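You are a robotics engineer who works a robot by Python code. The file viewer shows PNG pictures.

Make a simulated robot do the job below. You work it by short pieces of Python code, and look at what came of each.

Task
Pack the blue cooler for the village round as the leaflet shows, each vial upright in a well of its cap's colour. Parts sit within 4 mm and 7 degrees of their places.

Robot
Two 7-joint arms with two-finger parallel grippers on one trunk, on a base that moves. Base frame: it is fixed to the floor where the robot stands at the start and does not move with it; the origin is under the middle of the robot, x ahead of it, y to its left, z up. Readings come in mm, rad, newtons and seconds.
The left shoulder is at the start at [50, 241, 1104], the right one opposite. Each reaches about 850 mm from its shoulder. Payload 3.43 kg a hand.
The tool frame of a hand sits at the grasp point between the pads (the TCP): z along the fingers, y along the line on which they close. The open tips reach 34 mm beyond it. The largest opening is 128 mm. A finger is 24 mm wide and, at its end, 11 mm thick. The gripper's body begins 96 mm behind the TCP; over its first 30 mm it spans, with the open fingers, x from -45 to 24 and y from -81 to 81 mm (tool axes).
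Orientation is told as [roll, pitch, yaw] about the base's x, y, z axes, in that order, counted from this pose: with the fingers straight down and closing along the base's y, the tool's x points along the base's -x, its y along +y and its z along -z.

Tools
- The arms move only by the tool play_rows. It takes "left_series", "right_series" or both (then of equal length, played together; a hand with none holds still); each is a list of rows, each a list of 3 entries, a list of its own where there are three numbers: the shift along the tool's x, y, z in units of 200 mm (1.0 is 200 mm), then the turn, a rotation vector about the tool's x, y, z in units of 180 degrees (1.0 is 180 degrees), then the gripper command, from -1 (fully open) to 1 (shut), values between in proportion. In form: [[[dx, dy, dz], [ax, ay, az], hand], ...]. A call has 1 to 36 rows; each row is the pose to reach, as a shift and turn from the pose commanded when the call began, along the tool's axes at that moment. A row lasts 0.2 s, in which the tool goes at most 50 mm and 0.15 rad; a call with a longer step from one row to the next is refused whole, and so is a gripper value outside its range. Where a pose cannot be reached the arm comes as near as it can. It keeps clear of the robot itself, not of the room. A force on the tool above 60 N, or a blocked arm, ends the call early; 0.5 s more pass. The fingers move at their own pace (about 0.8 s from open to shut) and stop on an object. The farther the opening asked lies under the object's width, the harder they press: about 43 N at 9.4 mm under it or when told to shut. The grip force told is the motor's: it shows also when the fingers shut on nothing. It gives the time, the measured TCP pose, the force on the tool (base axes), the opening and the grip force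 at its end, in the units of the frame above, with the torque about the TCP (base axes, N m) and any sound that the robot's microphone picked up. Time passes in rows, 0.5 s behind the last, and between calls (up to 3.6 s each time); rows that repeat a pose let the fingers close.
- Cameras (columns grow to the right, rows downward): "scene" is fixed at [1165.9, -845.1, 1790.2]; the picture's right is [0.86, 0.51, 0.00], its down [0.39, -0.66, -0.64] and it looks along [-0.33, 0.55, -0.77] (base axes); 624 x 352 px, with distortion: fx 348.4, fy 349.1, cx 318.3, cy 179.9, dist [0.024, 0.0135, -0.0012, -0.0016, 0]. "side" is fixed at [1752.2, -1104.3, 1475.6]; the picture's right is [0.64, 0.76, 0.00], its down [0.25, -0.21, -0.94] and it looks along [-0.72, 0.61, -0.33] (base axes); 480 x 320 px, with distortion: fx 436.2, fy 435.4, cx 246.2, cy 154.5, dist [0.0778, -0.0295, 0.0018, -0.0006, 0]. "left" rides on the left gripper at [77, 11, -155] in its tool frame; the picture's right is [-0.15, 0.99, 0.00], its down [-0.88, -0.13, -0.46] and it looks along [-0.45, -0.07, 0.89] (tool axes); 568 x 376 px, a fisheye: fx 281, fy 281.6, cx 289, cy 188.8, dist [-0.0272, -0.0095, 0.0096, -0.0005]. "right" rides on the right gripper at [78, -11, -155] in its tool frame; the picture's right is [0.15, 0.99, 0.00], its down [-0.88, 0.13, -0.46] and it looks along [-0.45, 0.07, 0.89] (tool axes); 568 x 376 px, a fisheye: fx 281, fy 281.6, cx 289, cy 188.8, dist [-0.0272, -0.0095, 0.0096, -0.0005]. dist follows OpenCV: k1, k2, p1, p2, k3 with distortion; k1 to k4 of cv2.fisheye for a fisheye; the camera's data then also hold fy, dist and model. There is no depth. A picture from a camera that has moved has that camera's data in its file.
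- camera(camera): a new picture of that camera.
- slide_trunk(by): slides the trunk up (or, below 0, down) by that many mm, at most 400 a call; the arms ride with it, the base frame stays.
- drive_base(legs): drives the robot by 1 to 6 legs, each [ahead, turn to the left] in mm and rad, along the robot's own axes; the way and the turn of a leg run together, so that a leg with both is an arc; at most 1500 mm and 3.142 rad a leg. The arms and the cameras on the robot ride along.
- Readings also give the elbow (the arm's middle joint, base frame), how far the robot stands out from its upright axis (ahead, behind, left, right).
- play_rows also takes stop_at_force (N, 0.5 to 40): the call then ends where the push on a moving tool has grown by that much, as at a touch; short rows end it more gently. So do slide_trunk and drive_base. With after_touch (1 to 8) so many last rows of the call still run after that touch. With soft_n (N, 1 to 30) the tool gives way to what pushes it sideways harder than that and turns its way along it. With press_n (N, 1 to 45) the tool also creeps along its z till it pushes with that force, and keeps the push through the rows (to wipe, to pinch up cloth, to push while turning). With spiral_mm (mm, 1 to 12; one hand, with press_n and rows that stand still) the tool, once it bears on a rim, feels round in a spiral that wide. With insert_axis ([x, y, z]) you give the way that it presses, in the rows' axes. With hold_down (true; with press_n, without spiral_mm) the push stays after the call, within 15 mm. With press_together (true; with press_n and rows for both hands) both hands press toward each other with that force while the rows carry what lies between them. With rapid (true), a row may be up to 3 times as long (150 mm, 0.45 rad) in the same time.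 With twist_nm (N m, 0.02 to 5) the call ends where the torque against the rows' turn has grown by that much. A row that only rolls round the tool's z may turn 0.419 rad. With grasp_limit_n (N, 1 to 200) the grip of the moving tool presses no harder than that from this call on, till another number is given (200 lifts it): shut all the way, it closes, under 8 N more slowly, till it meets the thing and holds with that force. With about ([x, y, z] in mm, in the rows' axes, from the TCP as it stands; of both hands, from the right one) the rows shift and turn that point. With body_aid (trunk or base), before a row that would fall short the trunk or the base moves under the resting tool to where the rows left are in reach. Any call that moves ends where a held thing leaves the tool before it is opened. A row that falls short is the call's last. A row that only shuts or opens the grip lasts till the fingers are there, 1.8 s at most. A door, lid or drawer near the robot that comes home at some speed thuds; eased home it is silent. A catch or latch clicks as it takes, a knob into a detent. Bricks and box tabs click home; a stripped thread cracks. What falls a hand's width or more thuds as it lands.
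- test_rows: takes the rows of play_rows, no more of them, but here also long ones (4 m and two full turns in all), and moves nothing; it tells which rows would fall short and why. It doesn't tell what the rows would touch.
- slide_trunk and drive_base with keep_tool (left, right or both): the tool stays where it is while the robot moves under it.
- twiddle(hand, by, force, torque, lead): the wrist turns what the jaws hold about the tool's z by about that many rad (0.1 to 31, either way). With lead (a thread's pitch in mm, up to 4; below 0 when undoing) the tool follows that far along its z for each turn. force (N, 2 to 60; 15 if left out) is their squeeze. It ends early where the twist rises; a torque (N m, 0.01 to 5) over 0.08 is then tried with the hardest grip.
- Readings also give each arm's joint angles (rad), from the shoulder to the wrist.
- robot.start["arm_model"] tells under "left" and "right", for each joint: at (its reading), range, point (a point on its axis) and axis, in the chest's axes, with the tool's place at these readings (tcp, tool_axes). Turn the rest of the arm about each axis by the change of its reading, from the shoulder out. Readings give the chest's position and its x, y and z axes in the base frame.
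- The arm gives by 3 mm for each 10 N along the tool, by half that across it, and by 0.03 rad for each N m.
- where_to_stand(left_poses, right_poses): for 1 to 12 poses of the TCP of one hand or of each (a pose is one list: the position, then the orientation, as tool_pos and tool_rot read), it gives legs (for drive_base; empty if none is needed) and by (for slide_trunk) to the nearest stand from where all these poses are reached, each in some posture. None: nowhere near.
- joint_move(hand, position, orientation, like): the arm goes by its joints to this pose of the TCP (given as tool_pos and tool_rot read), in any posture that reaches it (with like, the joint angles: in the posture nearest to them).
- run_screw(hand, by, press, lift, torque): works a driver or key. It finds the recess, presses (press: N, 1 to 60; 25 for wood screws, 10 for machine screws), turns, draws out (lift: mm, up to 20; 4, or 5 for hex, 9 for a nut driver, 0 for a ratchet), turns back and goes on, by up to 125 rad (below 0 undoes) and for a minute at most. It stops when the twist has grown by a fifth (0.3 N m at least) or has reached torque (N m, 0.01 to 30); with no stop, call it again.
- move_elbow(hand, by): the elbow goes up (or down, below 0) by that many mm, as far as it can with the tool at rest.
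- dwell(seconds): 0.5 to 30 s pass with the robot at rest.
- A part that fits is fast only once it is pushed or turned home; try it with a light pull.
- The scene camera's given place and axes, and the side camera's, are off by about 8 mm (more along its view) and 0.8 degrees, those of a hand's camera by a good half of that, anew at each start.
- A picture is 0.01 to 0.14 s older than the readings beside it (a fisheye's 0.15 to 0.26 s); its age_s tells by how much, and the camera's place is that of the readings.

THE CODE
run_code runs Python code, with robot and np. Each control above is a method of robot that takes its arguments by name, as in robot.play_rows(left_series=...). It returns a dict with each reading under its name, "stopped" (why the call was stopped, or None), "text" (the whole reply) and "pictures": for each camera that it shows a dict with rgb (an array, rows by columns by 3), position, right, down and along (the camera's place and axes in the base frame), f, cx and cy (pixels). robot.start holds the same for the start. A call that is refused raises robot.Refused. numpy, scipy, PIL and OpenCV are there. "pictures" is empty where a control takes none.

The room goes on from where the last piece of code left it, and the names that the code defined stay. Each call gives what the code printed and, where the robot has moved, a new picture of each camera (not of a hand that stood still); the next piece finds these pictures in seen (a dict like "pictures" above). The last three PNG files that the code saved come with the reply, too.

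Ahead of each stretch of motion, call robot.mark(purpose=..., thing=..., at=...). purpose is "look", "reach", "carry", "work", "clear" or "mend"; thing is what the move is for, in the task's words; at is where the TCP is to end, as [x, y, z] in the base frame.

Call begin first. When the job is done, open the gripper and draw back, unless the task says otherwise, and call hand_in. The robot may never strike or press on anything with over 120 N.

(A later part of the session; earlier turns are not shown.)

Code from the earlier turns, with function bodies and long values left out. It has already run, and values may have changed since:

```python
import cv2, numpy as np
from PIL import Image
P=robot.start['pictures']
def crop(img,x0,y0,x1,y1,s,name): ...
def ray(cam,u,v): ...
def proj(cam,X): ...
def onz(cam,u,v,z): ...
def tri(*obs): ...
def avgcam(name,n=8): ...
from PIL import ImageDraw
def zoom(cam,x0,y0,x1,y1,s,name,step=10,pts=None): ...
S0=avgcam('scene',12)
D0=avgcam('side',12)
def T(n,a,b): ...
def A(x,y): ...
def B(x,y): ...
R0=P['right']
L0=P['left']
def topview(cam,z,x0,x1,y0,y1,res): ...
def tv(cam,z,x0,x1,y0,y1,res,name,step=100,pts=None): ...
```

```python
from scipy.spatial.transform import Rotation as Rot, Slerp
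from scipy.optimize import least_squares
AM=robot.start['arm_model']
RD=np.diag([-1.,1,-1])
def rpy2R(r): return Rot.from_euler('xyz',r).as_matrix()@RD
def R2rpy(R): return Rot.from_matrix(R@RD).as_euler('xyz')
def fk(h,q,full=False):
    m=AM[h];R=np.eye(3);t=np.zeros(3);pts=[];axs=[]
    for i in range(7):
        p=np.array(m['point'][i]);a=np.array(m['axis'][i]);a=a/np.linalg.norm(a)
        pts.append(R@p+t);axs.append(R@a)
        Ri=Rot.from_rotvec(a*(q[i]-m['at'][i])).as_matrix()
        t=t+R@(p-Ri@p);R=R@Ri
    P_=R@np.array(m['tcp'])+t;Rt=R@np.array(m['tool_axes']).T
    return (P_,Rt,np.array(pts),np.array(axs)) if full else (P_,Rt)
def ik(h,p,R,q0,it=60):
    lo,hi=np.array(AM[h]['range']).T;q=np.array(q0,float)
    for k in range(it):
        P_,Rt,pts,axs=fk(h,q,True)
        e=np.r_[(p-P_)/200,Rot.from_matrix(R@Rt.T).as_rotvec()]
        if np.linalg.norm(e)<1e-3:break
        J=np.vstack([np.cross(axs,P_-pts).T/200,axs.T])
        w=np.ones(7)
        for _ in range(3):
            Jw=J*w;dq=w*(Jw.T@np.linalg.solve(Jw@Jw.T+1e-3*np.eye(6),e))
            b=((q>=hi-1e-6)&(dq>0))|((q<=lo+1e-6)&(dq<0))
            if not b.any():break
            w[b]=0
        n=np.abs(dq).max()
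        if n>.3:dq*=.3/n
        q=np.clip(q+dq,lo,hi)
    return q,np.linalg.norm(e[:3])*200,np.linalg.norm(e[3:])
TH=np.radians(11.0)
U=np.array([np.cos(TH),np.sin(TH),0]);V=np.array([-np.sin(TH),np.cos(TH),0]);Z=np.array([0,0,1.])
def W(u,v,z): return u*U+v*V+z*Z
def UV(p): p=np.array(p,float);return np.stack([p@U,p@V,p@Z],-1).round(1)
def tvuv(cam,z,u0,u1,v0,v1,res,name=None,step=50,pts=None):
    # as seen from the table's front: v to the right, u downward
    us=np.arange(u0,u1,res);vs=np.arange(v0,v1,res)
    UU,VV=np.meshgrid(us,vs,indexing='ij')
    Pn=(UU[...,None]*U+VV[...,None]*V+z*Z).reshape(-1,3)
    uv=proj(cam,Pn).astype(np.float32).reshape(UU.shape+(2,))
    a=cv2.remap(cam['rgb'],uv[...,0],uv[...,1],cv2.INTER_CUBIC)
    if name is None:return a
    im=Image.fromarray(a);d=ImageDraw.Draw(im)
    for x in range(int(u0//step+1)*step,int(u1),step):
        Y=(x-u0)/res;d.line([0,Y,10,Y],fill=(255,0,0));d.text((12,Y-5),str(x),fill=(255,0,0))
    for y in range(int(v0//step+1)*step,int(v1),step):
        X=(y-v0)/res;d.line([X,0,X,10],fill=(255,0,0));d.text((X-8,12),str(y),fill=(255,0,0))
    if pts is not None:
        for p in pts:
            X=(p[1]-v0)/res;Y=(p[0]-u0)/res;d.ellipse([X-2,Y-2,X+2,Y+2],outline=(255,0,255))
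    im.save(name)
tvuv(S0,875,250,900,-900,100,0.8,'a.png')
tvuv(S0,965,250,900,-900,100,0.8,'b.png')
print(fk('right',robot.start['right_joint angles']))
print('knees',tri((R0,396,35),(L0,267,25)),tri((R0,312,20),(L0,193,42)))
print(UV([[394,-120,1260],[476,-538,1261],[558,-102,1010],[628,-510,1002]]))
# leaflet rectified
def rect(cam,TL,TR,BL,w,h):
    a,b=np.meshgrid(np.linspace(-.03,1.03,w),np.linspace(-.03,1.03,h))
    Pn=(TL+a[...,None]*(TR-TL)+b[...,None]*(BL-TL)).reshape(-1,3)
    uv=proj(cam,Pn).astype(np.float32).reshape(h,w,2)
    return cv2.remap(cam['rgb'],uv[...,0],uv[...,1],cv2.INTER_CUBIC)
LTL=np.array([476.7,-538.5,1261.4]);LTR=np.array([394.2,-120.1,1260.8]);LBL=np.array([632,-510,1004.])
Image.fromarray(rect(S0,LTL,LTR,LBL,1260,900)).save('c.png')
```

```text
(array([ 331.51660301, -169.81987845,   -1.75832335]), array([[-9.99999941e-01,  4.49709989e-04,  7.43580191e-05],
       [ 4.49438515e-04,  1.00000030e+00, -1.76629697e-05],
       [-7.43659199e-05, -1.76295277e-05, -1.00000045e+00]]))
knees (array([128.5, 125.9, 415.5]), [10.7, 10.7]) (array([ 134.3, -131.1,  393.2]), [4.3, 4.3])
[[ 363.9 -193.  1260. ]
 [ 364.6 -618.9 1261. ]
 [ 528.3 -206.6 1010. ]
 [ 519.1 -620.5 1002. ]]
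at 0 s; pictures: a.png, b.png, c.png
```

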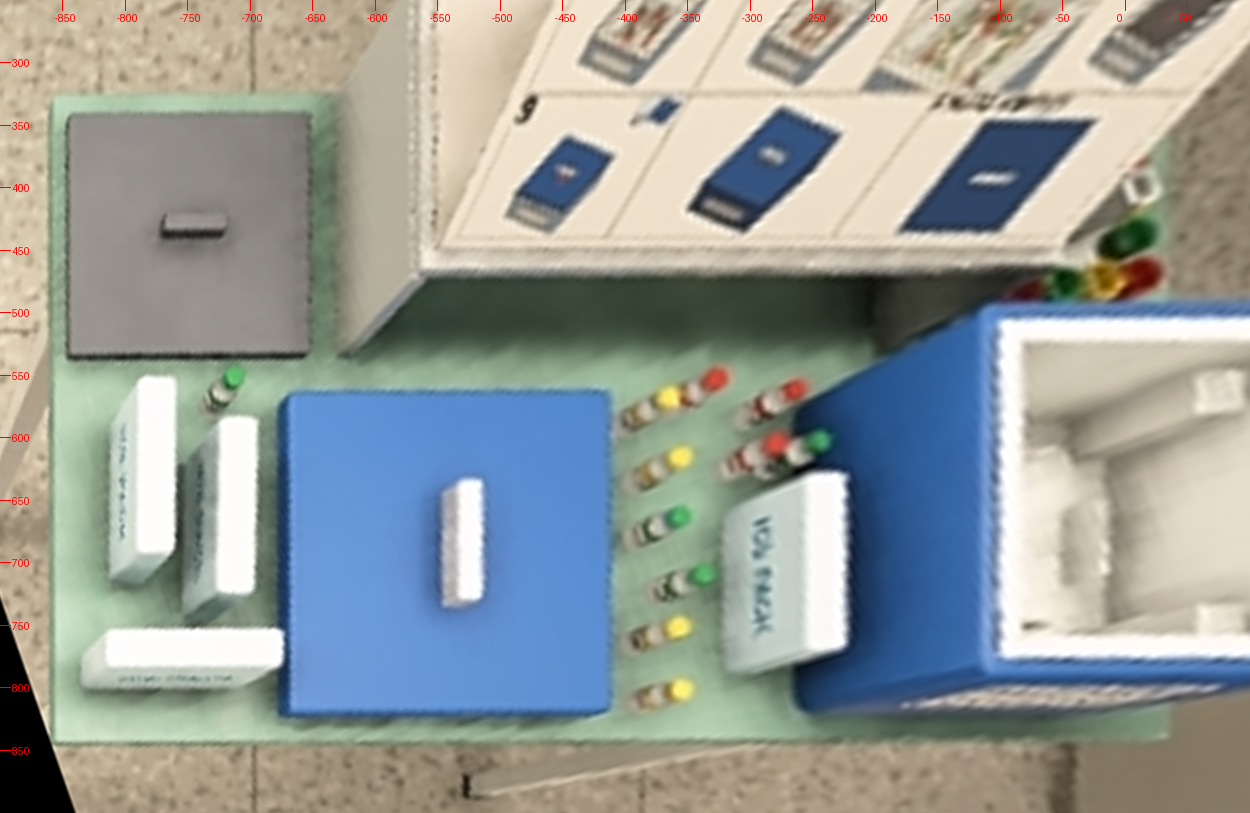

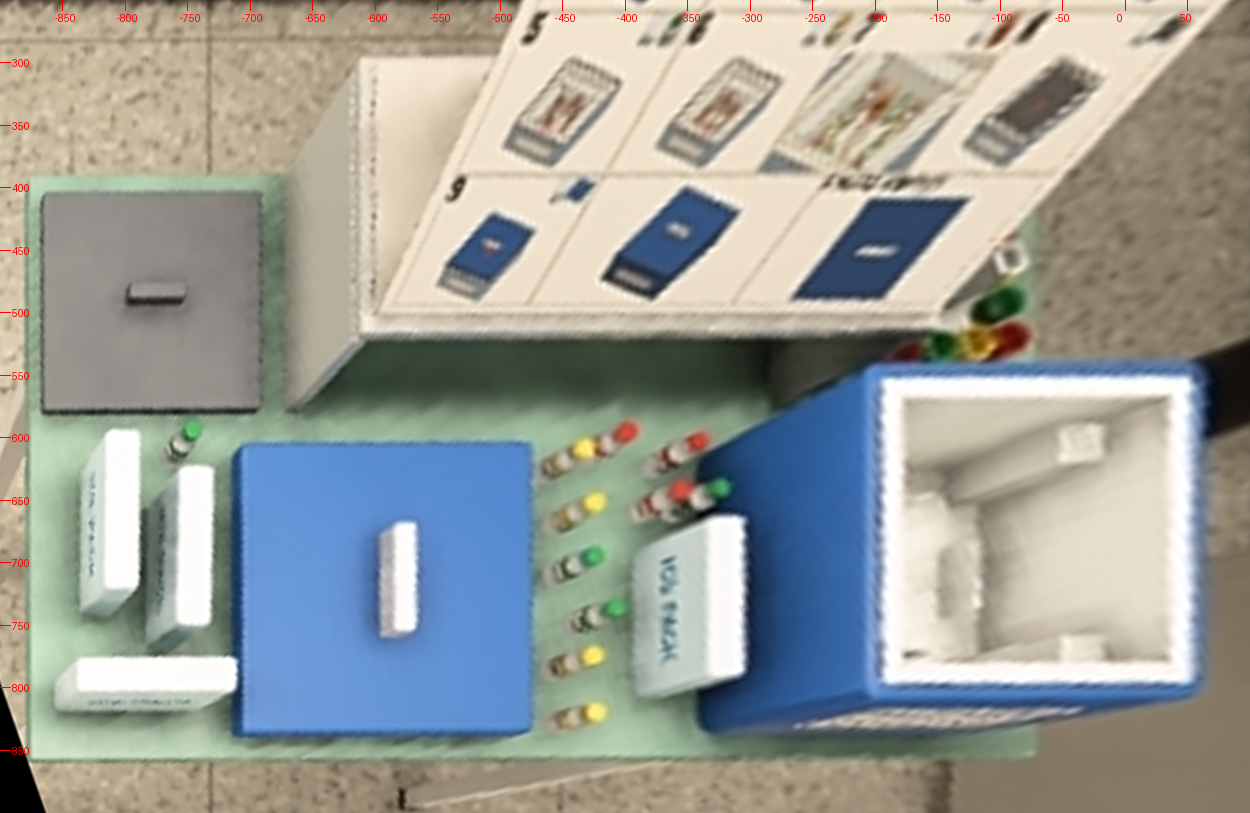

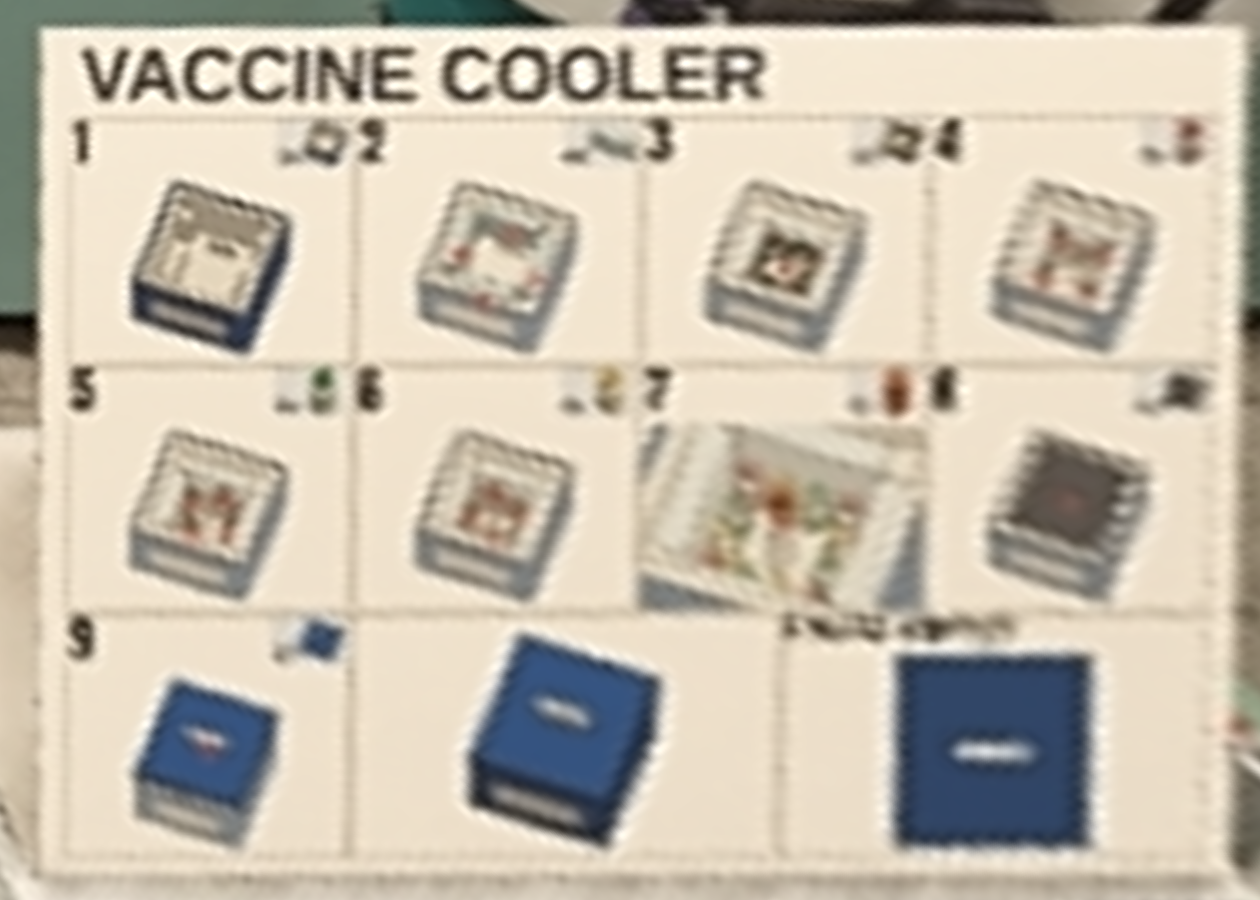

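```python
HD=TH+np.pi
def Rz(a): return Rot.from_euler('z',a).as_matrix()
def Rt(psi,pitch=0,roll=0):
    # tool orientation for a robot at the table's front; psi deg about z, pitch deg = fingers lean toward the far side of the camera
    return Rz(HD+np.radians(psi))@Rot.from_euler('y',-np.radians(pitch)).as_matrix()@Rot.from_euler('x',np.radians(roll)).as_matrix()@RD
PL=dict(A=(630,-790,955,0),B=(665,-725,955,0),C=(775,-770,955,90),Cm=(775,-770,955,-90),g=(568,-722,950,0),pad=(430,-748,925,90),padm=(430,-748,925,-90),lid=(690,-545,940,0),
  cl=(693,-225,975,0),clh=(693,-225,1125,0),cf=(768,-150,975,-90),cfh=(768,-150,1125,-90),cb=(618,-150,975,-90),cbh=(618,-150,1125,-90),cr=(693,-75,975,0),crh=(693,-75,1125,0),cc=(693,-150,1080,-90),cc0=(693,-150,1080,0))
PR=dict(D=(710,-305,955,0),cr=(693,-75,975,0),crh=(693,-75,1125,0),rack=(431,-53,975,0),rackh=(431,-53,1140,0),red=(471,-150,950,0),v1=(575,-405,950,0),v2=(808,-400,950,0),v3=(808,-400,950,90),w1=(738,-105,1100,0),w2=(738,-150,1100,90),w3=(648,-195,970,45),w4=(738,-195,1100,45))
rng=np.random.default_rng(0)
def reach(h,p,R,su,sv,cz,hd=HD):
    Rc=Rz(hd);pc=W(su,sv,cz)
    pp=Rc.T@(p-pc);RR=Rc.T@R
    best=(1e9,None)
    q0=np.array(AM[h]['at'])
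    for k in range(3):
        q,e,a=ik(h,pp,RR,q0+(rng.normal(size=7)*.4 if k else 0))
        if e+a*200<best[0]:best=(e+a*200,q)
        if best[0]<1:break
    return best
for su,sv,cz in [(1000,-320,1229),(1030,-320,1229),(1060,-320,1229),(1030,-280,1229),(1030,-360,1229),(1030,-320,1160)]:
    bad=[]
    for h,PP in (('left',PL),('right',PR)):
        for n,(u,v,z,ps) in PP.items():
            e,q=reach(h,W(u,v,z),Rt(ps),su,sv,cz)
            if e>1:bad.append((h[0],n,round(e)))
    print(su,sv,cz,bad)
def pose6(u,v,z,ps): return list(W(u,v,z))+list(R2rpy(Rt(ps)))
r=robot.where_to_stand(left_poses=[pose6(*PL[k]) for k in ['A','Cm','g','padm','clh','cfh','cbh','cc']],right_poses=[pose6(*PR[k]) for k in ['D','crh','rack','rackh','v1','v2','w1','w2']])
print(r['text'])
```

```text
1000 -320 1229 [('l', 'cr', 64), ('l', 'crh', 93)]
1030 -320 1229 [('l', 'cr', 102), ('l', 'crh', 74), ('r', 'w2', 16)]
1060 -320 1229 [('l', 'pad', 2), ('l', 'padm', 2), ('l', 'cbh', 3), ('l', 'cr', 76), ('l', 'crh', 76), ('r', 'w2', 37)]
1030 -280 1229 [('l', 'cr', 13), ('l', 'crh', 22)]
1030 -360 1229 [('l', 'cf', 40), ('l', 'cfh', 34), ('l', 'cb', 44), ('l', 'cbh', 49), ('l', 'cr', 124), ('l', 'crh', 163), ('l', 'cc', 25), ('l', 'cc0', 27), ('r', 'w2', 41)]
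1030 -320 1160 [('l', 'cbh', 3), ('l', 'cr', 95), ('l', 'crh', 91), ('r', 'w2', 18)]
legs: None
by: None
at 0 s; pictures: scene, side
```

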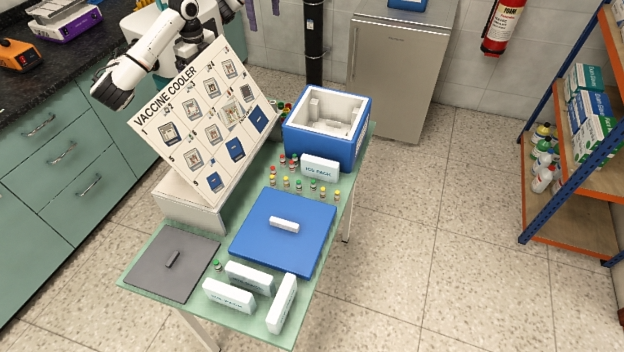

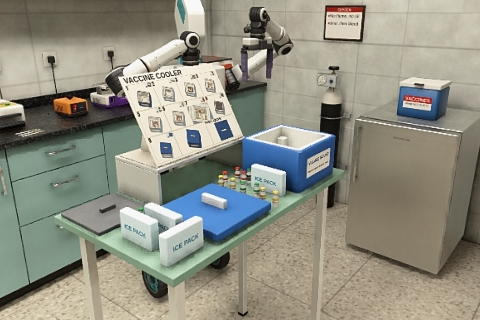

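```python
import copy,time
AMfull=copy.deepcopy(AM)
def shrink(m):
    for h in AM: AM[h]['range']=[[a+m,b-m] for a,b in AMfull[h]['range']]
AM=copy.deepcopy(AMfull);shrink(0.08)
PL2={k:v for k,v in PL.items() if k not in('cr','crh','C','pad')}
t=time.time()
for su in (1010,1050):
  for sv in (-240,-280,-320):
    for dh in (0,-10,-20):
        bad=[]
        for h,PP in (('left',PL2),('right',PR)):
            for n,(u,v,z,ps) in PP.items():
                e,q=reach(h,W(u,v,z),Rt(ps),su,sv,1225,HD+np.radians(dh))
                if e>1:bad.append((h[0],n,round(e)))
        print(su,sv,dh,bad)
    if time.time()-t>100:break
shrink(0)
```

```text
1010 -240 0 [('r', 'v1', 7), ('r', 'v2', 33), ('r', 'v3', 28)]
1010 -240 -10 [('l', 'lid', 3), ('r', 'v1', 148), ('r', 'v2', 67), ('r', 'v3', 70), ('r', 'w2', 15)]
1010 -240 -20 [('l', 'Cm', 5), ('l', 'lid', 28), ('r', 'rack', 6), ('r', 'rackh', 23), ('r', 'v1', 129), ('r', 'v2', 109), ('r', 'v3', 97)]
1010 -280 0 []
1010 -280 -10 [('l', 'lid', 11), ('r', 'v1', 70), ('r', 'v2', 35), ('r', 'v3', 37), ('r', 'w2', 30)]
1010 -280 -20 [('l', 'Cm', 20), ('l', 'lid', 41), ('r', 'rack', 7), ('r', 'rackh', 24), ('r', 'v1', 109), ('r', 'v2', 95), ('r', 'v3', 52), ('r', 'w2', 62)]
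1010 -320 0 [('l', 'cf', 22), ('l', 'cbh', 5), ('r', 'w2', 22)]
1010 -320 -10 [('l', 'lid', 14), ('r', 'w2', 49)]
1010 -320 -20 [('l', 'Cm', 30), ('l', 'lid', 48), ('r', 'rack', 12), ('r', 'rackh', 30), ('r', 'v1', 108), ('r', 'v2', 28), ('r', 'v3', 21), ('r', 'w2', 79)]
1050 -240 0 [('l', 'padm', 21), ('r', 'v1', 38), ('r', 'w2', 15)]
1050 -240 -10 [('r', 'rack', 4), ('r', 'rackh', 21), ('r', 'v1', 108), ('r', 'v2', 91), ('r', 'v3', 98), ('r', 'w2', 45)]
1050 -240 -20 [('r', 'D', 3), ('r', 'rack', 77), ('r', 'rackh', 59), ('r', 'red', 39), ('r', 'v1', 220), ('r', 'v2', 126), ('r', 'v3', 99), ('r', 'w2', 77)]
1050 -280 0 [('l', 'padm', 5), ('r', 'w2', 30)]
1050 -280 -10 [('r', 'rack', 5), ('r', 'rackh', 21), ('r', 'v1', 87), ('r', 'v2', 14), ('r', 'v3', 15), ('r', 'w2', 59)]
1050 -280 -20 [('l', 'lid', 7), ('r', 'rack', 43), ('r', 'rackh', 59), ('r', 'red', 19), ('r', 'v1', 219), ('r', 'v2', 65), ('r', 'v3', 63), ('r', 'w2', 90)]
1050 -320 0 [('l', 'cb', 23), ('l', 'cbh', 33), ('r', 'w2', 50)]
1050 -320 -10 [('r', 'rack', 9), ('r', 'rackh', 27), ('r', 'v1', 29), ('r', 'w2', 76)]
1050 -320 -20 [('l', 'lid', 12), ('r', 'rack', 49), ('r', 'rackh', 64), ('r', 'red', 10), ('r', 'v1', 156), ('r', 'v2', 28), ('r', 'v3', 27), ('r', 'w2', 105)]
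at 0 s; pictures: none, as the robot has not moved
```

```python
from scipy.ndimage import uniform_filter1d
ST=dict(robot.start);LOG=[];GR={'left':128.,'right':128.}
def upd(r):
    for k,v in r.items():
        if k!='pictures':ST[k]=v
    return r
def cur(h): return np.array(ST[h+'_tool_pos'],float),rpy2R(ST[h+'_tool_rot'])
def g_of(w): return float(np.clip(1-w/64.,-1,1))
def mkrows(h,wps,sm=1.6):
    # wps: list of (p,R,width or None,speed mm/row)
    p0,R0_=cur(h);pp,RR,ww=p0,R0_,GR[h];N=20;D=[np.r_[p0,0,0,0,ww]]
    for w in wps:
        p,R,wd=w[:3];v=w[3] if len(w)>3 else 44
        p=pp if p is None else np.array(p,float);R=RR if R is None else R;wd=ww if wd is None else wd
        rv=Rot.from_matrix(RR.T@R).as_rotvec()
        T_=max(np.linalg.norm(p-pp)/v,np.linalg.norm(rv)/.135,w[4] if len(w)>4 else .05)
        n=max(1,int(np.ceil(T_*N)))
        for i in range(1,n+1):
            s=i/n;Ri=RR@Rot.from_rotvec(rv*s).as_matrix()
            D.append(np.r_[pp+(p-pp)*s,Rot.from_matrix(R0_.T@Ri).as_rotvec(),ww+(wd-ww)*s])
        pp,RR,ww=p,R,wd
    D=np.array(D);k=max(1,int(sm*N))
    D=np.vstack([np.repeat(D[:1],k//2,0),D,np.repeat(D[-1:],k//2,0)])
    D=uniform_filter1d(D,k,axis=0,mode='nearest')
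    n=int(np.ceil((len(D)-1)/N));idx=np.linspace(0,len(D)-1,n+1)[1:]
    S=np.stack([np.interp(idx,np.arange(len(D)),D[:,j]) for j in range(7)],1)
    S[-1]=np.r_[pp,Rot.from_matrix(R0_.T@RR).as_rotvec(),ww]
    return [[list(map(float,R0_.T@(s[:3]-p0)/200)),list(map(float,s[3:6]/np.pi)),g_of(s[6])] for s in S],ww
def stat(hs=('left','right')):
    for h in hs:
        p,R=cur(h);e=np.degrees(Rot.from_matrix(Rz(HD).T@R@RD).as_euler('xyz')).round(1)
        print(h,'uvz',UV(p),'rpy',e,'w',ST[h+'_grip_width'],'gf',ST[h+'_grasp_force'],'F',UV(ST[h+'_contact_force']),'M',ST[h+'_moment'],'q',ST[h+'_joint angles'],'elb',UV(ST[h+'_elbow']))
def extra(r):
    for l in r['text'].split('\n'):
        if not any(l.startswith(a) for a in('left_','right_','time','trunk','robot x','stands','chest')):print('  >',l)
def go(left=None,right=None,test=False,sm=1.6,quiet=False,**kw):
    rows={};ws={}
    for h,w in(('left',left),('right',right)):
        if w is not None:rows[h],ws[h]=mkrows(h,w,sm)
    n=max(len(x) for x in rows.values())
    for h in rows:rows[h]+= [rows[h][-1]]*(n-len(rows[h]))
    a={h+'_series':rows[h] for h in rows}
    if test:
        r=robot.test_rows(**a);print('rows',n,r['text']);return r
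    r=upd(robot.play_rows(**a,**kw));GR.update(ws)
    if not quiet:
        print('rows',n,'stopped',r['stopped']);extra(r);stat(list(rows))
    return r
def snap(h,n=4,tag=None):
    c=avgcam(h,n);c['name']=h;c['tag']=tag
    if h in('left','right'):c['tp'],c['tR']=cur(h);c['w']=ST[h+'_grip_width']
    LOG.append(c);c['i']=len(LOG)-1;return c
def base():
    x,y,a=ST['robot x, y, heading'];print('base uv',UV([x,y,0])[:2],'hd',round(np.degrees(a-TH),2),'chest',UV(ST['chest position']),'out',ST['stands out'],'trunk',ST['trunk travel left (down, up)'])
R0=snap('right',6,'start');L0=snap('left',6,'start')
Rup=Rot.from_euler('y',-np.radians(20)).as_matrix()@RD
wp=[((318,-170,1150),Rot.from_euler('y',-np.radians(8)).as_matrix()@RD,100),((330,-170,1215),Rup,80)]
go(right=wp,test=True)
```

```text
rows 5 every row is in reach
at 0 s; pictures: scene, side
```

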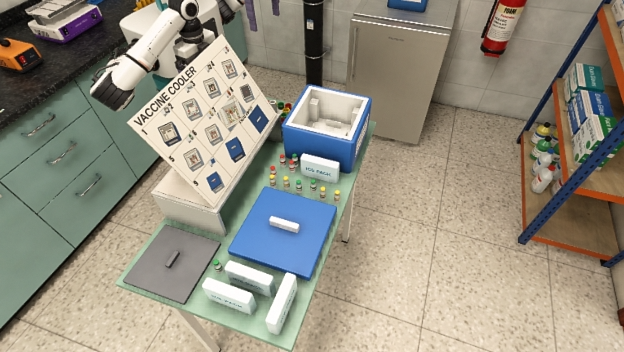

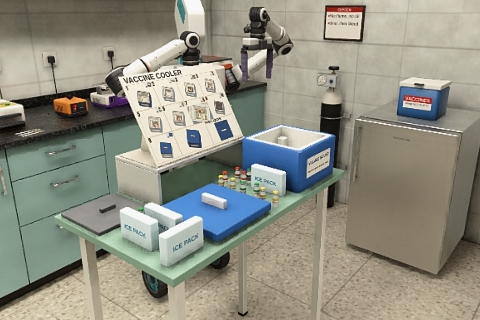

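```python
robot.mark(purpose='reach',thing='ice packs (arms raised over the leaflet for the drive to the table front)',at=[330,-170,1335])
go(right=wp)
r=upd(robot.slide_trunk(by=118));extra(r);stat();base()
R1=snap('right',4,'raised');L1=snap('left',4,'raised')
```

```text
rows 5 stopped None
  > right joints allow a turn about the tool's z of: [5.061, -1.222]
right uvz [ 292.3 -229.8 1214.4] rpy [ 1.000e-01 -1.980e+01  1.689e+02] w 80.0 gf 0.2 F [-1.2 -0.4 -0.2] M [0.04, 0.02, -0.04] q [2.492, 0.726, -1.438, 1.868, -0.981, 1.908, -1.868] elb [ 110.7 -461.8 1302.6]
left uvz [ 358.5  103.  1303.7] rpy [-1.000e-01 -1.000e-01  1.691e+02] w 127.7 gf 0.1 F [0.5 0.1 0. ] M [0.0, 0.0, 0.0] q [2.328, 0.668, -1.456, 1.71, 2.304, -2.011, 1.253] elb [ 311.5  367.1 1401.9]
right uvz [ 292.1 -230.  1332.4] rpy [ 1.000e-01 -1.980e+01  1.688e+02] w 80.0 gf 0.1 F [-1.3 -0.   1.4] M [0.05, 0.03, 0.0] q [2.489, 0.728, -1.435, 1.869, -0.983, 1.909, -1.866] elb [ 109.2 -464.2 1420.4]
base uv [-0.7  0.8] hd -10.83 chest [ 1.0000e-01 -1.1000e+00  1.2216e+03] out [377.0, 280.0, 482.0, 495.0] trunk [-393.0, 8.0]
at 3 s; pictures: scene, right, left, side
```

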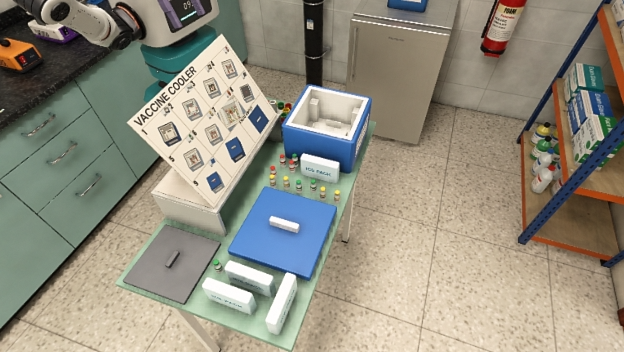

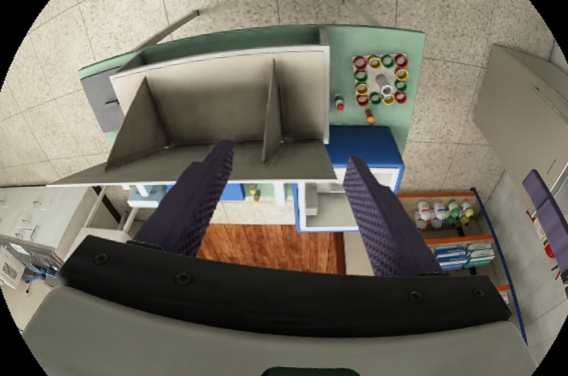

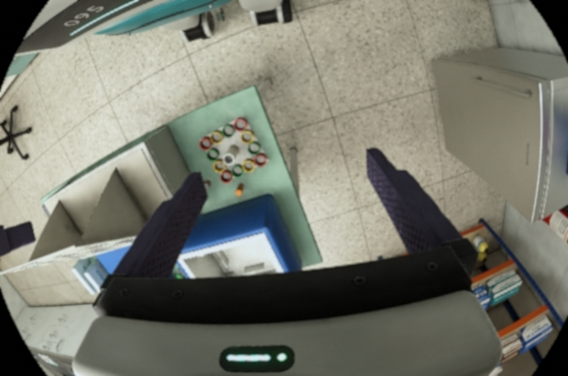

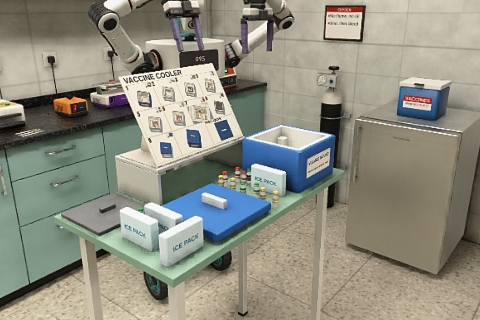

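```python
robot.mark(purpose='reach',thing='ice packs (drive round to the table front)',at=list(map(float,W(1090,300,1332))))
r=upd(robot.drive_base(legs=[[-100,1.76],[826,-1.571],[300,0]]));print(r['stopped']);extra(r);stat();base()
R2=snap('right',4,'aisle');L2=snap('left',4,'aisle')
```

```text
None
  > cut short: leg 2
left uvz [1090.1  626.7 1304. ] rpy [-1.000e-01 -1.000e-01  1.797e+02] w 127.7 gf 0.0 F [0.5 0.1 0.2] M [0.02, 0.01, -0.01] q [2.328, 0.667, -1.454, 1.709, 2.302, -2.011, 1.251] elb [ 992.6  874.  1398.6]
right uvz [1085.6  286.9 1332.7] rpy [-1.000e-01 -1.990e+01  1.796e+02] w 80.0 gf 0.1 F [-0.6  0.1 -0.1] M [0.0, 0.05, 0.01] q [2.487, 0.724, -1.431, 1.866, -0.983, 1.913, -1.866] elb [ 949.3   25.  1420.5]
base uv [756.2 460.8] hd -0.46 chest [ 756.5  460.2 1222.2] out [378.0, 280.0, 481.0, 495.0] trunk [-393.0, 8.0]
at 14 s; pictures: scene, right, left, side
```

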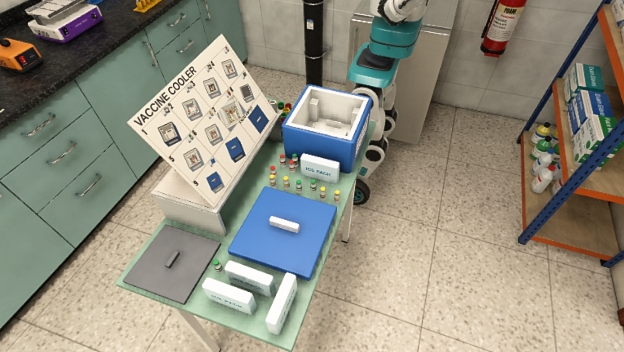

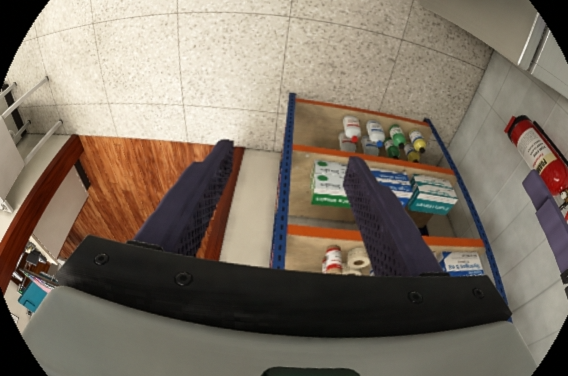

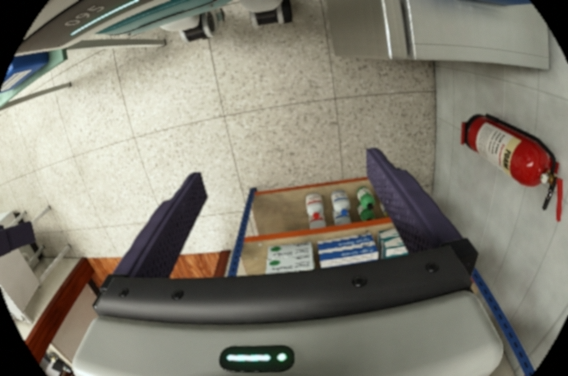

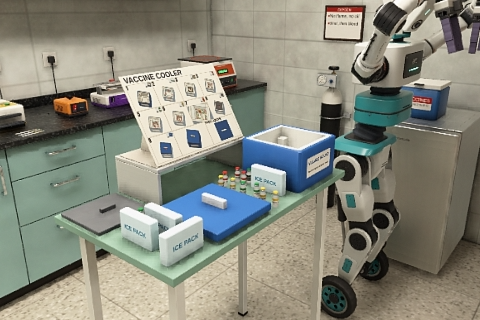

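```python
Ds=avgcam('side',3);Ss=avgcam('scene',3)
pts=[W(756+a,460+b,z) for z in (875,1030) for a,b in[(0,0),(100,-100),(100,0),(100,100),(150,-100),(150,0),(150,100)]]
zoom(Ds,310,0,470,320,3.5,'a.png',20,proj(Ds,pts))
zoom(Ss,330,0,450,215,5,'b.png',20,proj(Ss,pts))
tvuv(R2,0,700,2400,-1800,1500,3,'c.png',200)
```

```text
at 14 s; pictures: a.png, b.png, c.png
```

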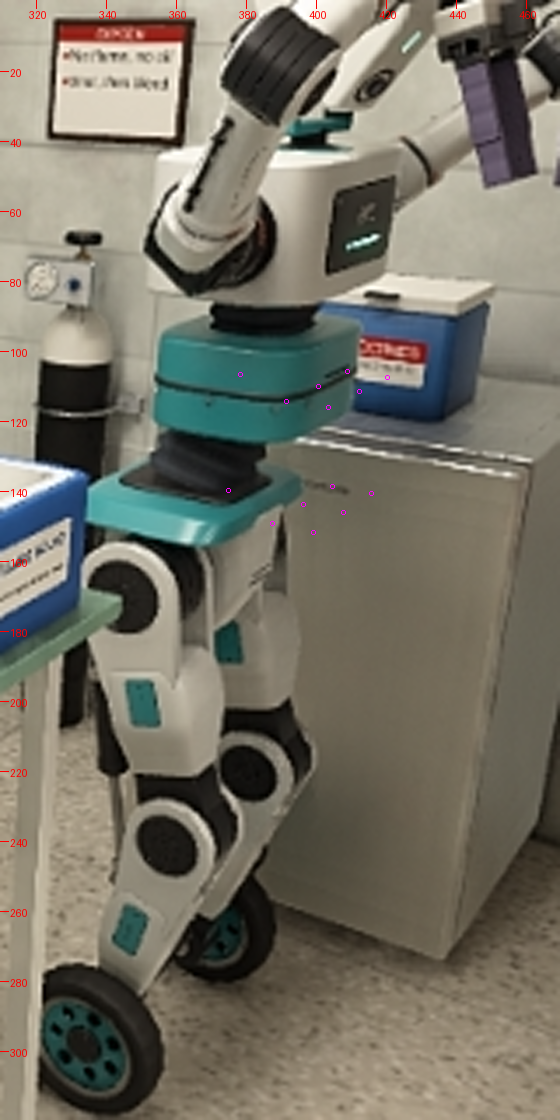

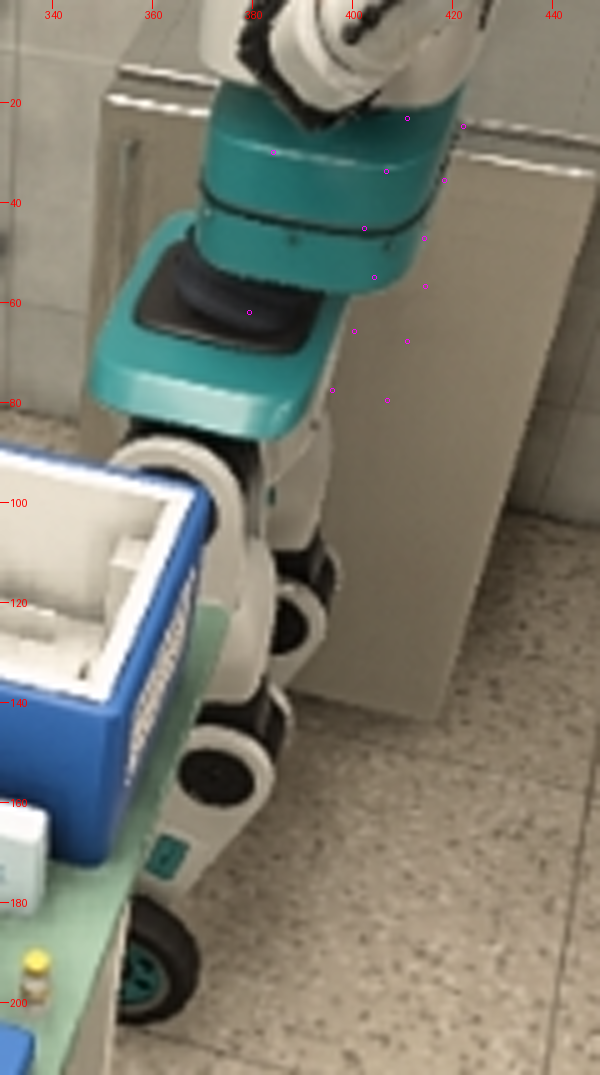

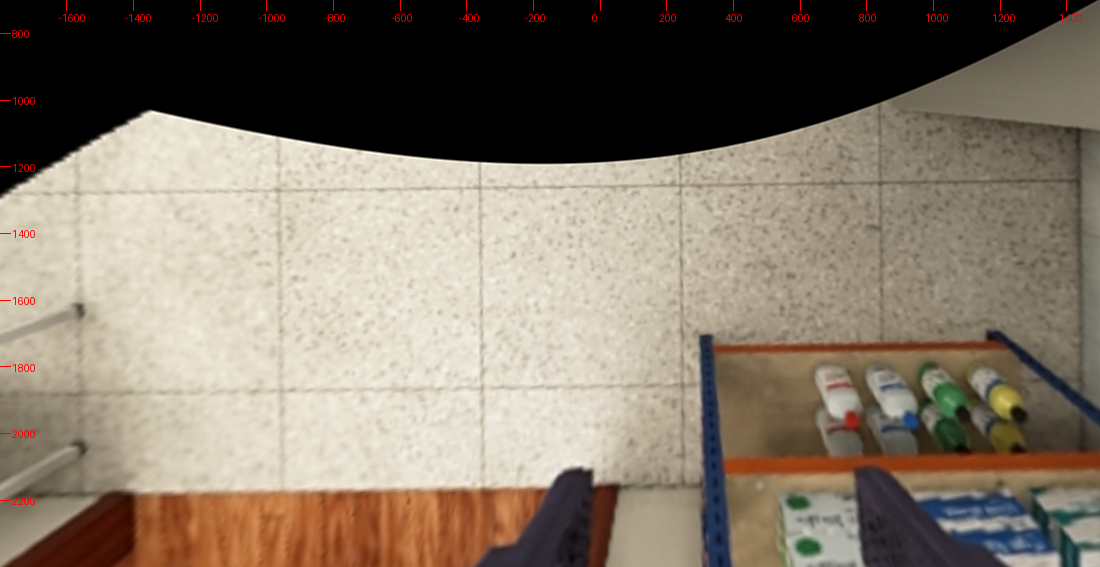

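```python
robot.mark(purpose='reach',thing='ice packs (stand at the table front)',at=list(map(float,W(695,-115,1332))))
r=upd(robot.drive_base(legs=[[641,-1.563],[195,0],[217,-1.571]]));print(r['stopped']);extra(r);stat();base()
R3=snap('right',6,'stand');L3=snap('left',6,'stand')
```

```text
None
  > cut short: leg 1, 3
left uvz [ 694.7 -449.5 1304.8] rpy [-0.2  0.1 -0.5] w 127.7 gf 0.1 F [ 0.  -0.5  0.4] M [-0.02, 0.02, 0.01] q [2.327, 0.667, -1.452, 1.709, 2.304, -2.012, 1.253] elb [ 790.2 -695.8 1397.8]
right uvz [ 697.9 -108.1 1333.8] rpy [ -0.1 -19.9  -0.7] w 80.0 gf 0.0 F [ 0.2  0.4 -0.2] M [-0.01, 0.03, -0.02] q [2.485, 0.726, -1.429, 1.866, -0.984, 1.915, -1.866] elb [ 834.9  152.3 1416.8]
base uv [1028.1 -284.1] hd -180.42 chest [1028.1 -283.7 1221.4] out [377.0, 280.0, 481.0, 495.0] trunk [-393.0, 8.0]
at 23 s; pictures: scene, right, left, side
```

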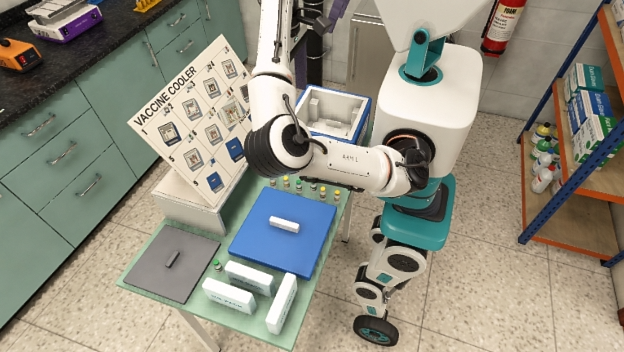

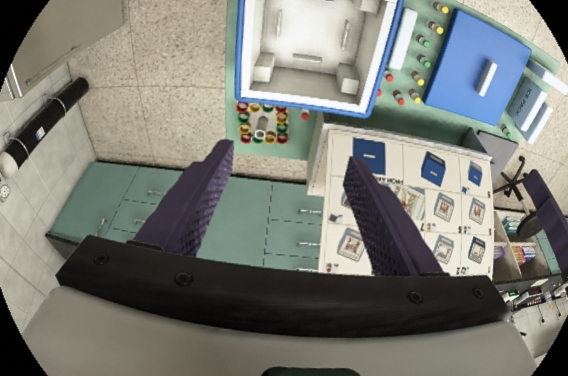

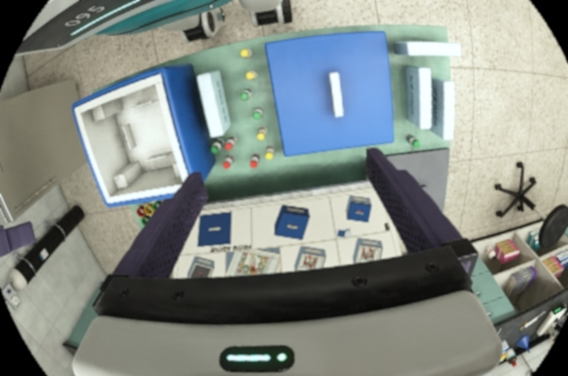

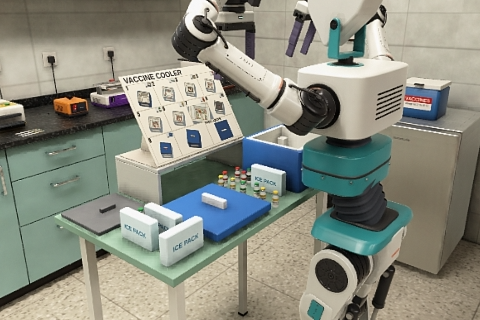

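```python
zoom(R3,215,0,445,160,5,'a.png')
Image.fromarray(rect(R3,LTL,LTR,LBL,1260,900)).save('b.png')
zoom(L3,60,20,470,230,3,'c.png',20)
```

```text
at 23 s; pictures: a.png, b.png, c.png
```

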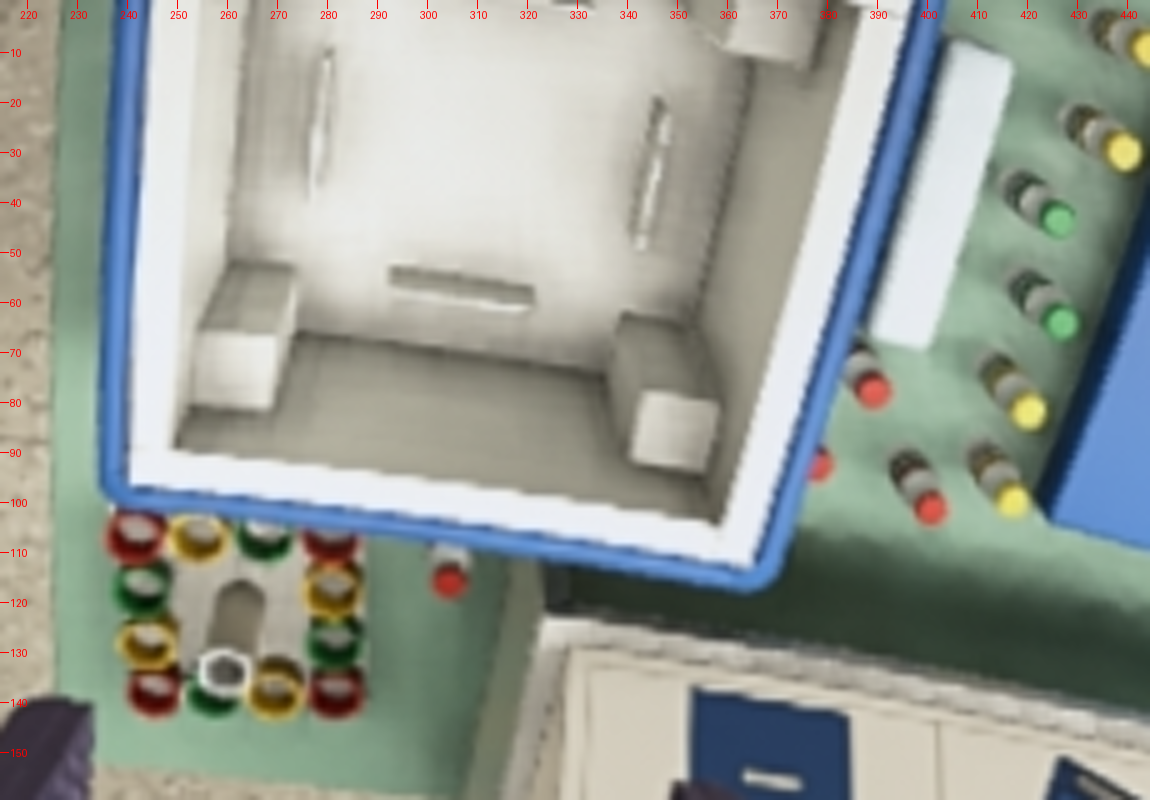

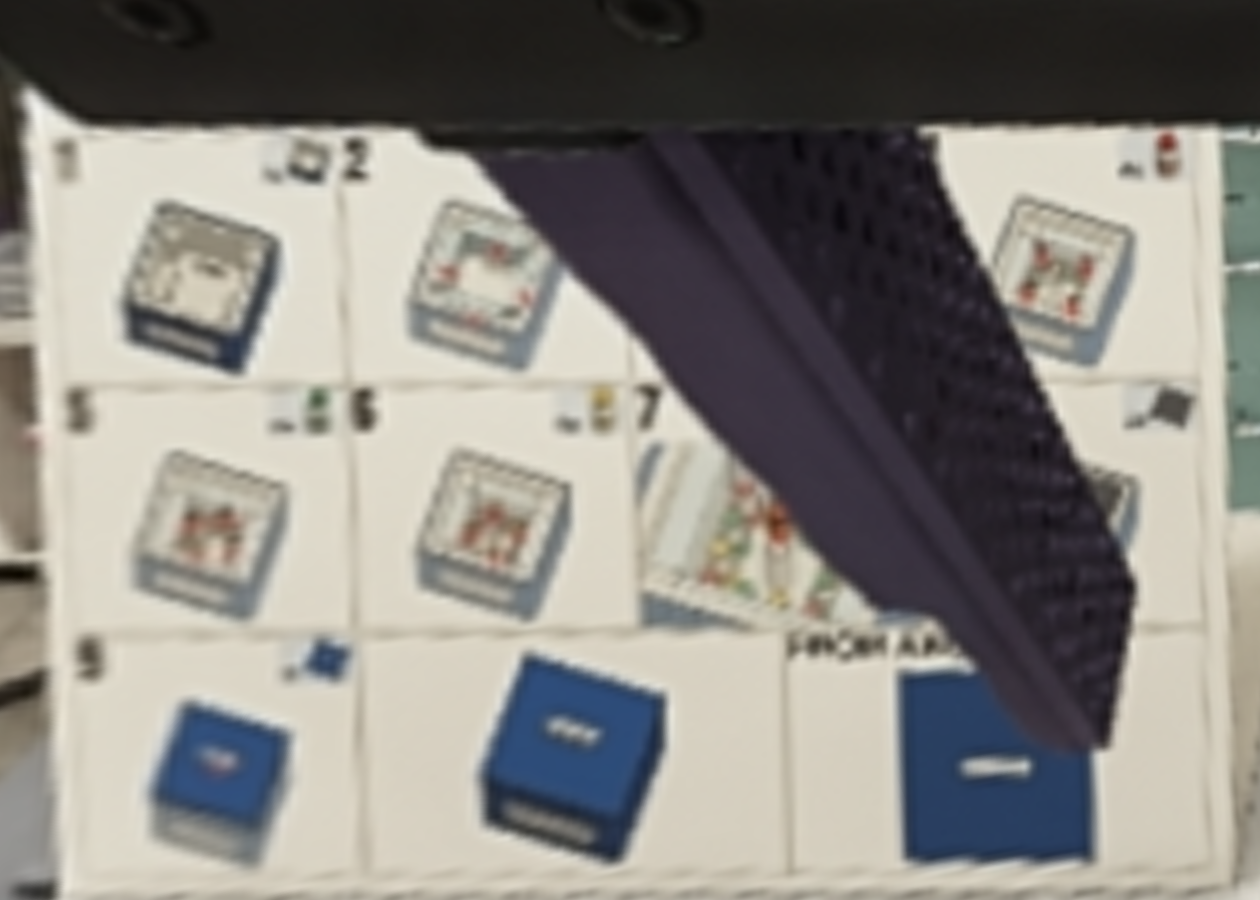

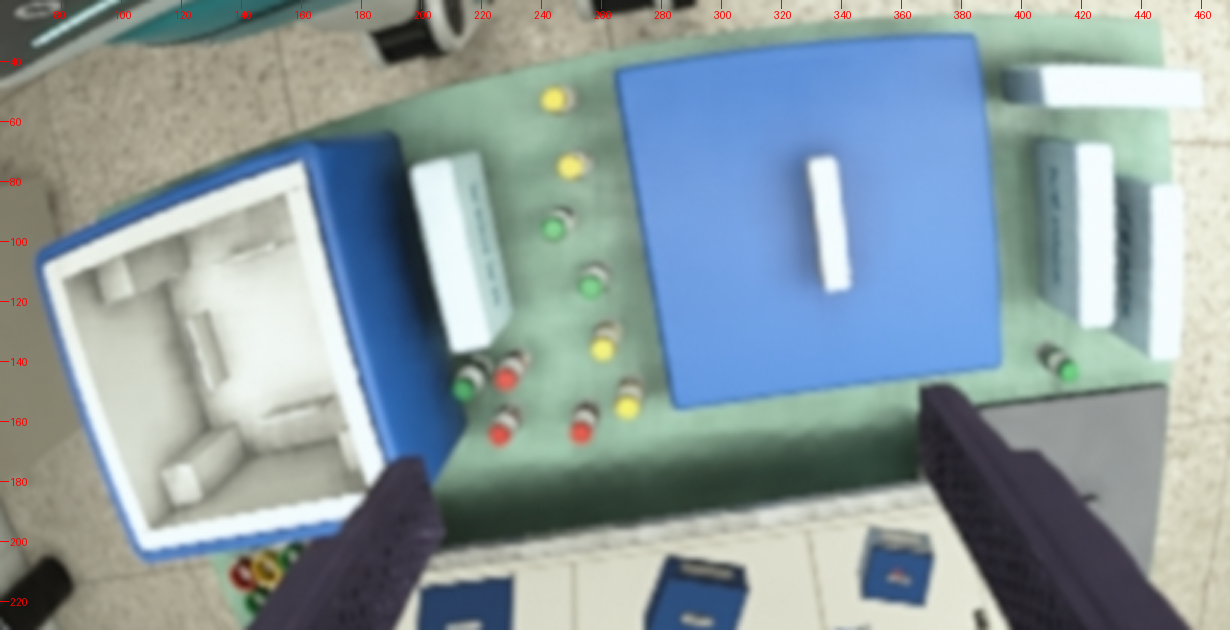

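```python
def mount(c): 
    A_=c['tR'];return A_.T@(c['position']-c['tp']),A_.T@np.stack([c['right'],c['down'],c['along']],1)
MN={'right':mount(R3),'left':mount(L3)}
for c in LOG: print(c['name'],c['tag'],mount(c)[0].round(1),Rot.from_matrix(mount(c)[1]@MN[c['name']][1].T).as_rotvec().round(4))
def vcam(h,p,R):
    c=dict(R3 if h=='right' else L3);t,M=MN[h];c['position']=p+R@t;A_=R@M
    c['right'],c['down'],c['along']=A_.T;return c
def leaf(a,b): return LTL+a*(LTR-LTL)+b*(LBL-LTL)
cells=[leaf(a,b) for a in(.14,.385,.63,.875) for b in(.19,.28,.37,.49,.58,.67)]
Rr=Rt(22,68);pr=W(492,-400,1240)
c=vcam('right',pr,Rr);print(UV(c['position']))
zoom(R0,0,0,568,376,2,'a.png',0,proj(c,cells))
def P5(x,y):return (215+x/5-.5,y/5-.5)
def P3(x,y):return (60+x/3-.5,20+y/3-.5)
for n,a,b in [('in FR',(174,449),(151,526)),('out FR',(129,484),(143,549)),('postFR outer',(191,405),(177,504)),('postFR inner',(278,338),(186,460)),('red1',(819,465),(499,433)),('red2',(873,388),(506,379)),('red3',(930,507),(581,431)),('y',(1012,500),(627,406)),('y',(1028,410),(603,348)),('g',(1061,322),(591,286)),('g',(1058,217),(554,229)),('lid',(1050,520),(676,408)),('packD',(928,348),(483,346)),('packD',(1013,62),(449,158))]:
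    X,e=tri((R3,*P5(*a)),(L3,*P3(*b)));print(n,UV(X),e)
```

```text
right start [  76.7  -12.7 -153.7] [-0.0008 -0.0016 -0.0024]
left start [  75.    11.4 -154.4] [ 0.0012  0.0049 -0.0022]
right raised [  76.6  -12.2 -155.8] [ 0.0005 -0.0018 -0.0003]
left raised [  77.5   12.3 -153.3] [0.0001 0.0053 0.0002]
right aisle [  76.8  -12.1 -157.1] [ 0.0012  0.0008 -0.0008]
left aisle [  78.2   11.6 -154.4] [0.0019 0.0027 0.0006]
right stand [  77.9  -10.1 -155.6] [-0. -0.  0.]
left stand [  78.5   11.5 -153.9] [-0.  0.  0.]
[ 649.  -325.7 1226. ]
in FR [586.9 -33.7 999.6] [0.6, 0.6]
out FR [ 571.3  -17.9 1002. ] [0.9, 0.9]
postFR outer [585.3 -33.3 959.3] [1.3, 1.3]
postFR inner [620.7 -64.6 966.5] [1.4, 1.4]
red1 [ 580.  -295.5  913.9] [3.6, 3.6]
red2 [ 618.8 -309.2  910.2] [5.2, 5.2]
red3 [ 570.9 -353.5  911.4] [3.9, 3.9]
y [ 585.8 -389.4  914.5] [4.5, 4.5]
y [ 629.5 -380.8  913. ] [5.1, 5.1]
g [ 673.5 -380.9  912.5] [5.6, 5.6]
g [ 717.  -363.9  910.6] [7.0, 7.0]
lid [ 573.6 -421.3  898.6] [4.9, 4.9]
packD [ 655.6 -310.7  949.8] [5.9, 5.9]
packD [ 778.5 -312.3  939.5] [6.2, 6.2]
at 23 s; pictures: a.png
```

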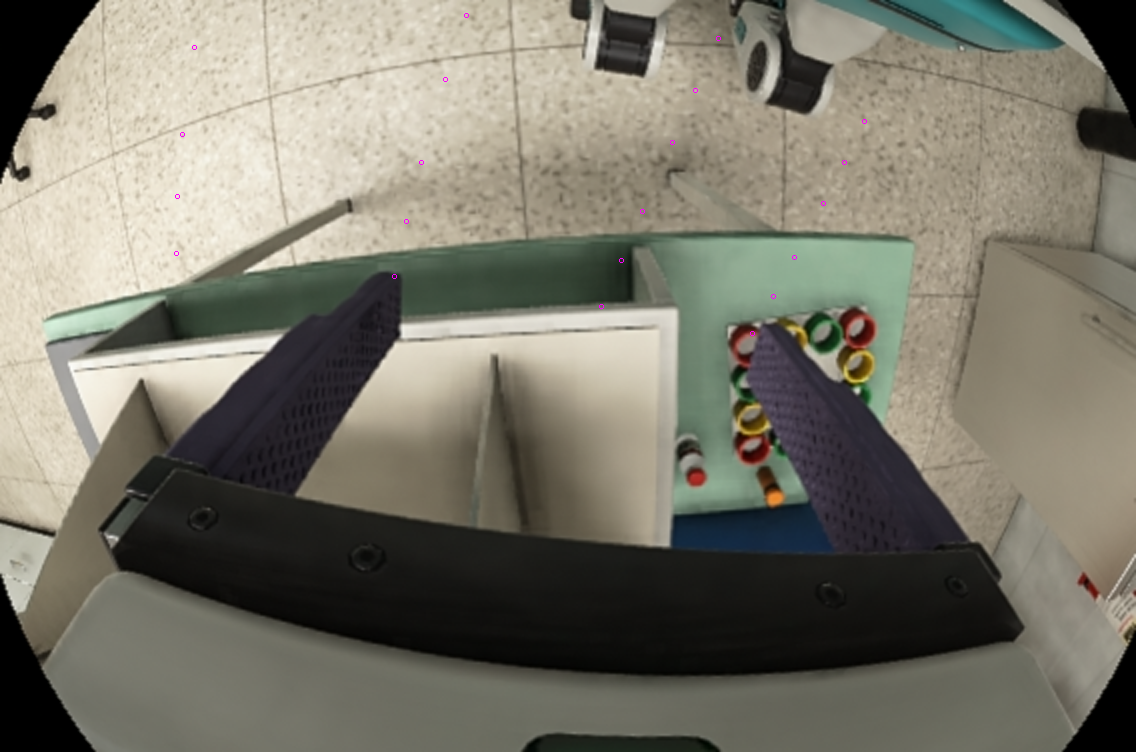

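```python
Rr=Rt(14,60,0);pr=W(505,-400,1245)
c=vcam('right',pr,Rr);print(UV(c['position']),UV(pr+34*Rr[:,2]))
zoom(R0,0,0,568,376,2,'a.png',0,proj(c,cells))
wr=[(W(620,-230,1320),Rt(8,40),110,40),(pr,Rr,128,36)]
wl=[(W(690,-640,1230),Rt(0),100),(W(675,-745,1085),Rt(0),60)]
go(left=wl,right=wr,test=True)
```

```text
[ 671.1 -348.2 1255.3] [ 476.4 -407.1 1228. ]
rows 12 every row is in reach
at 23 s; pictures: scene, side, a.png
```

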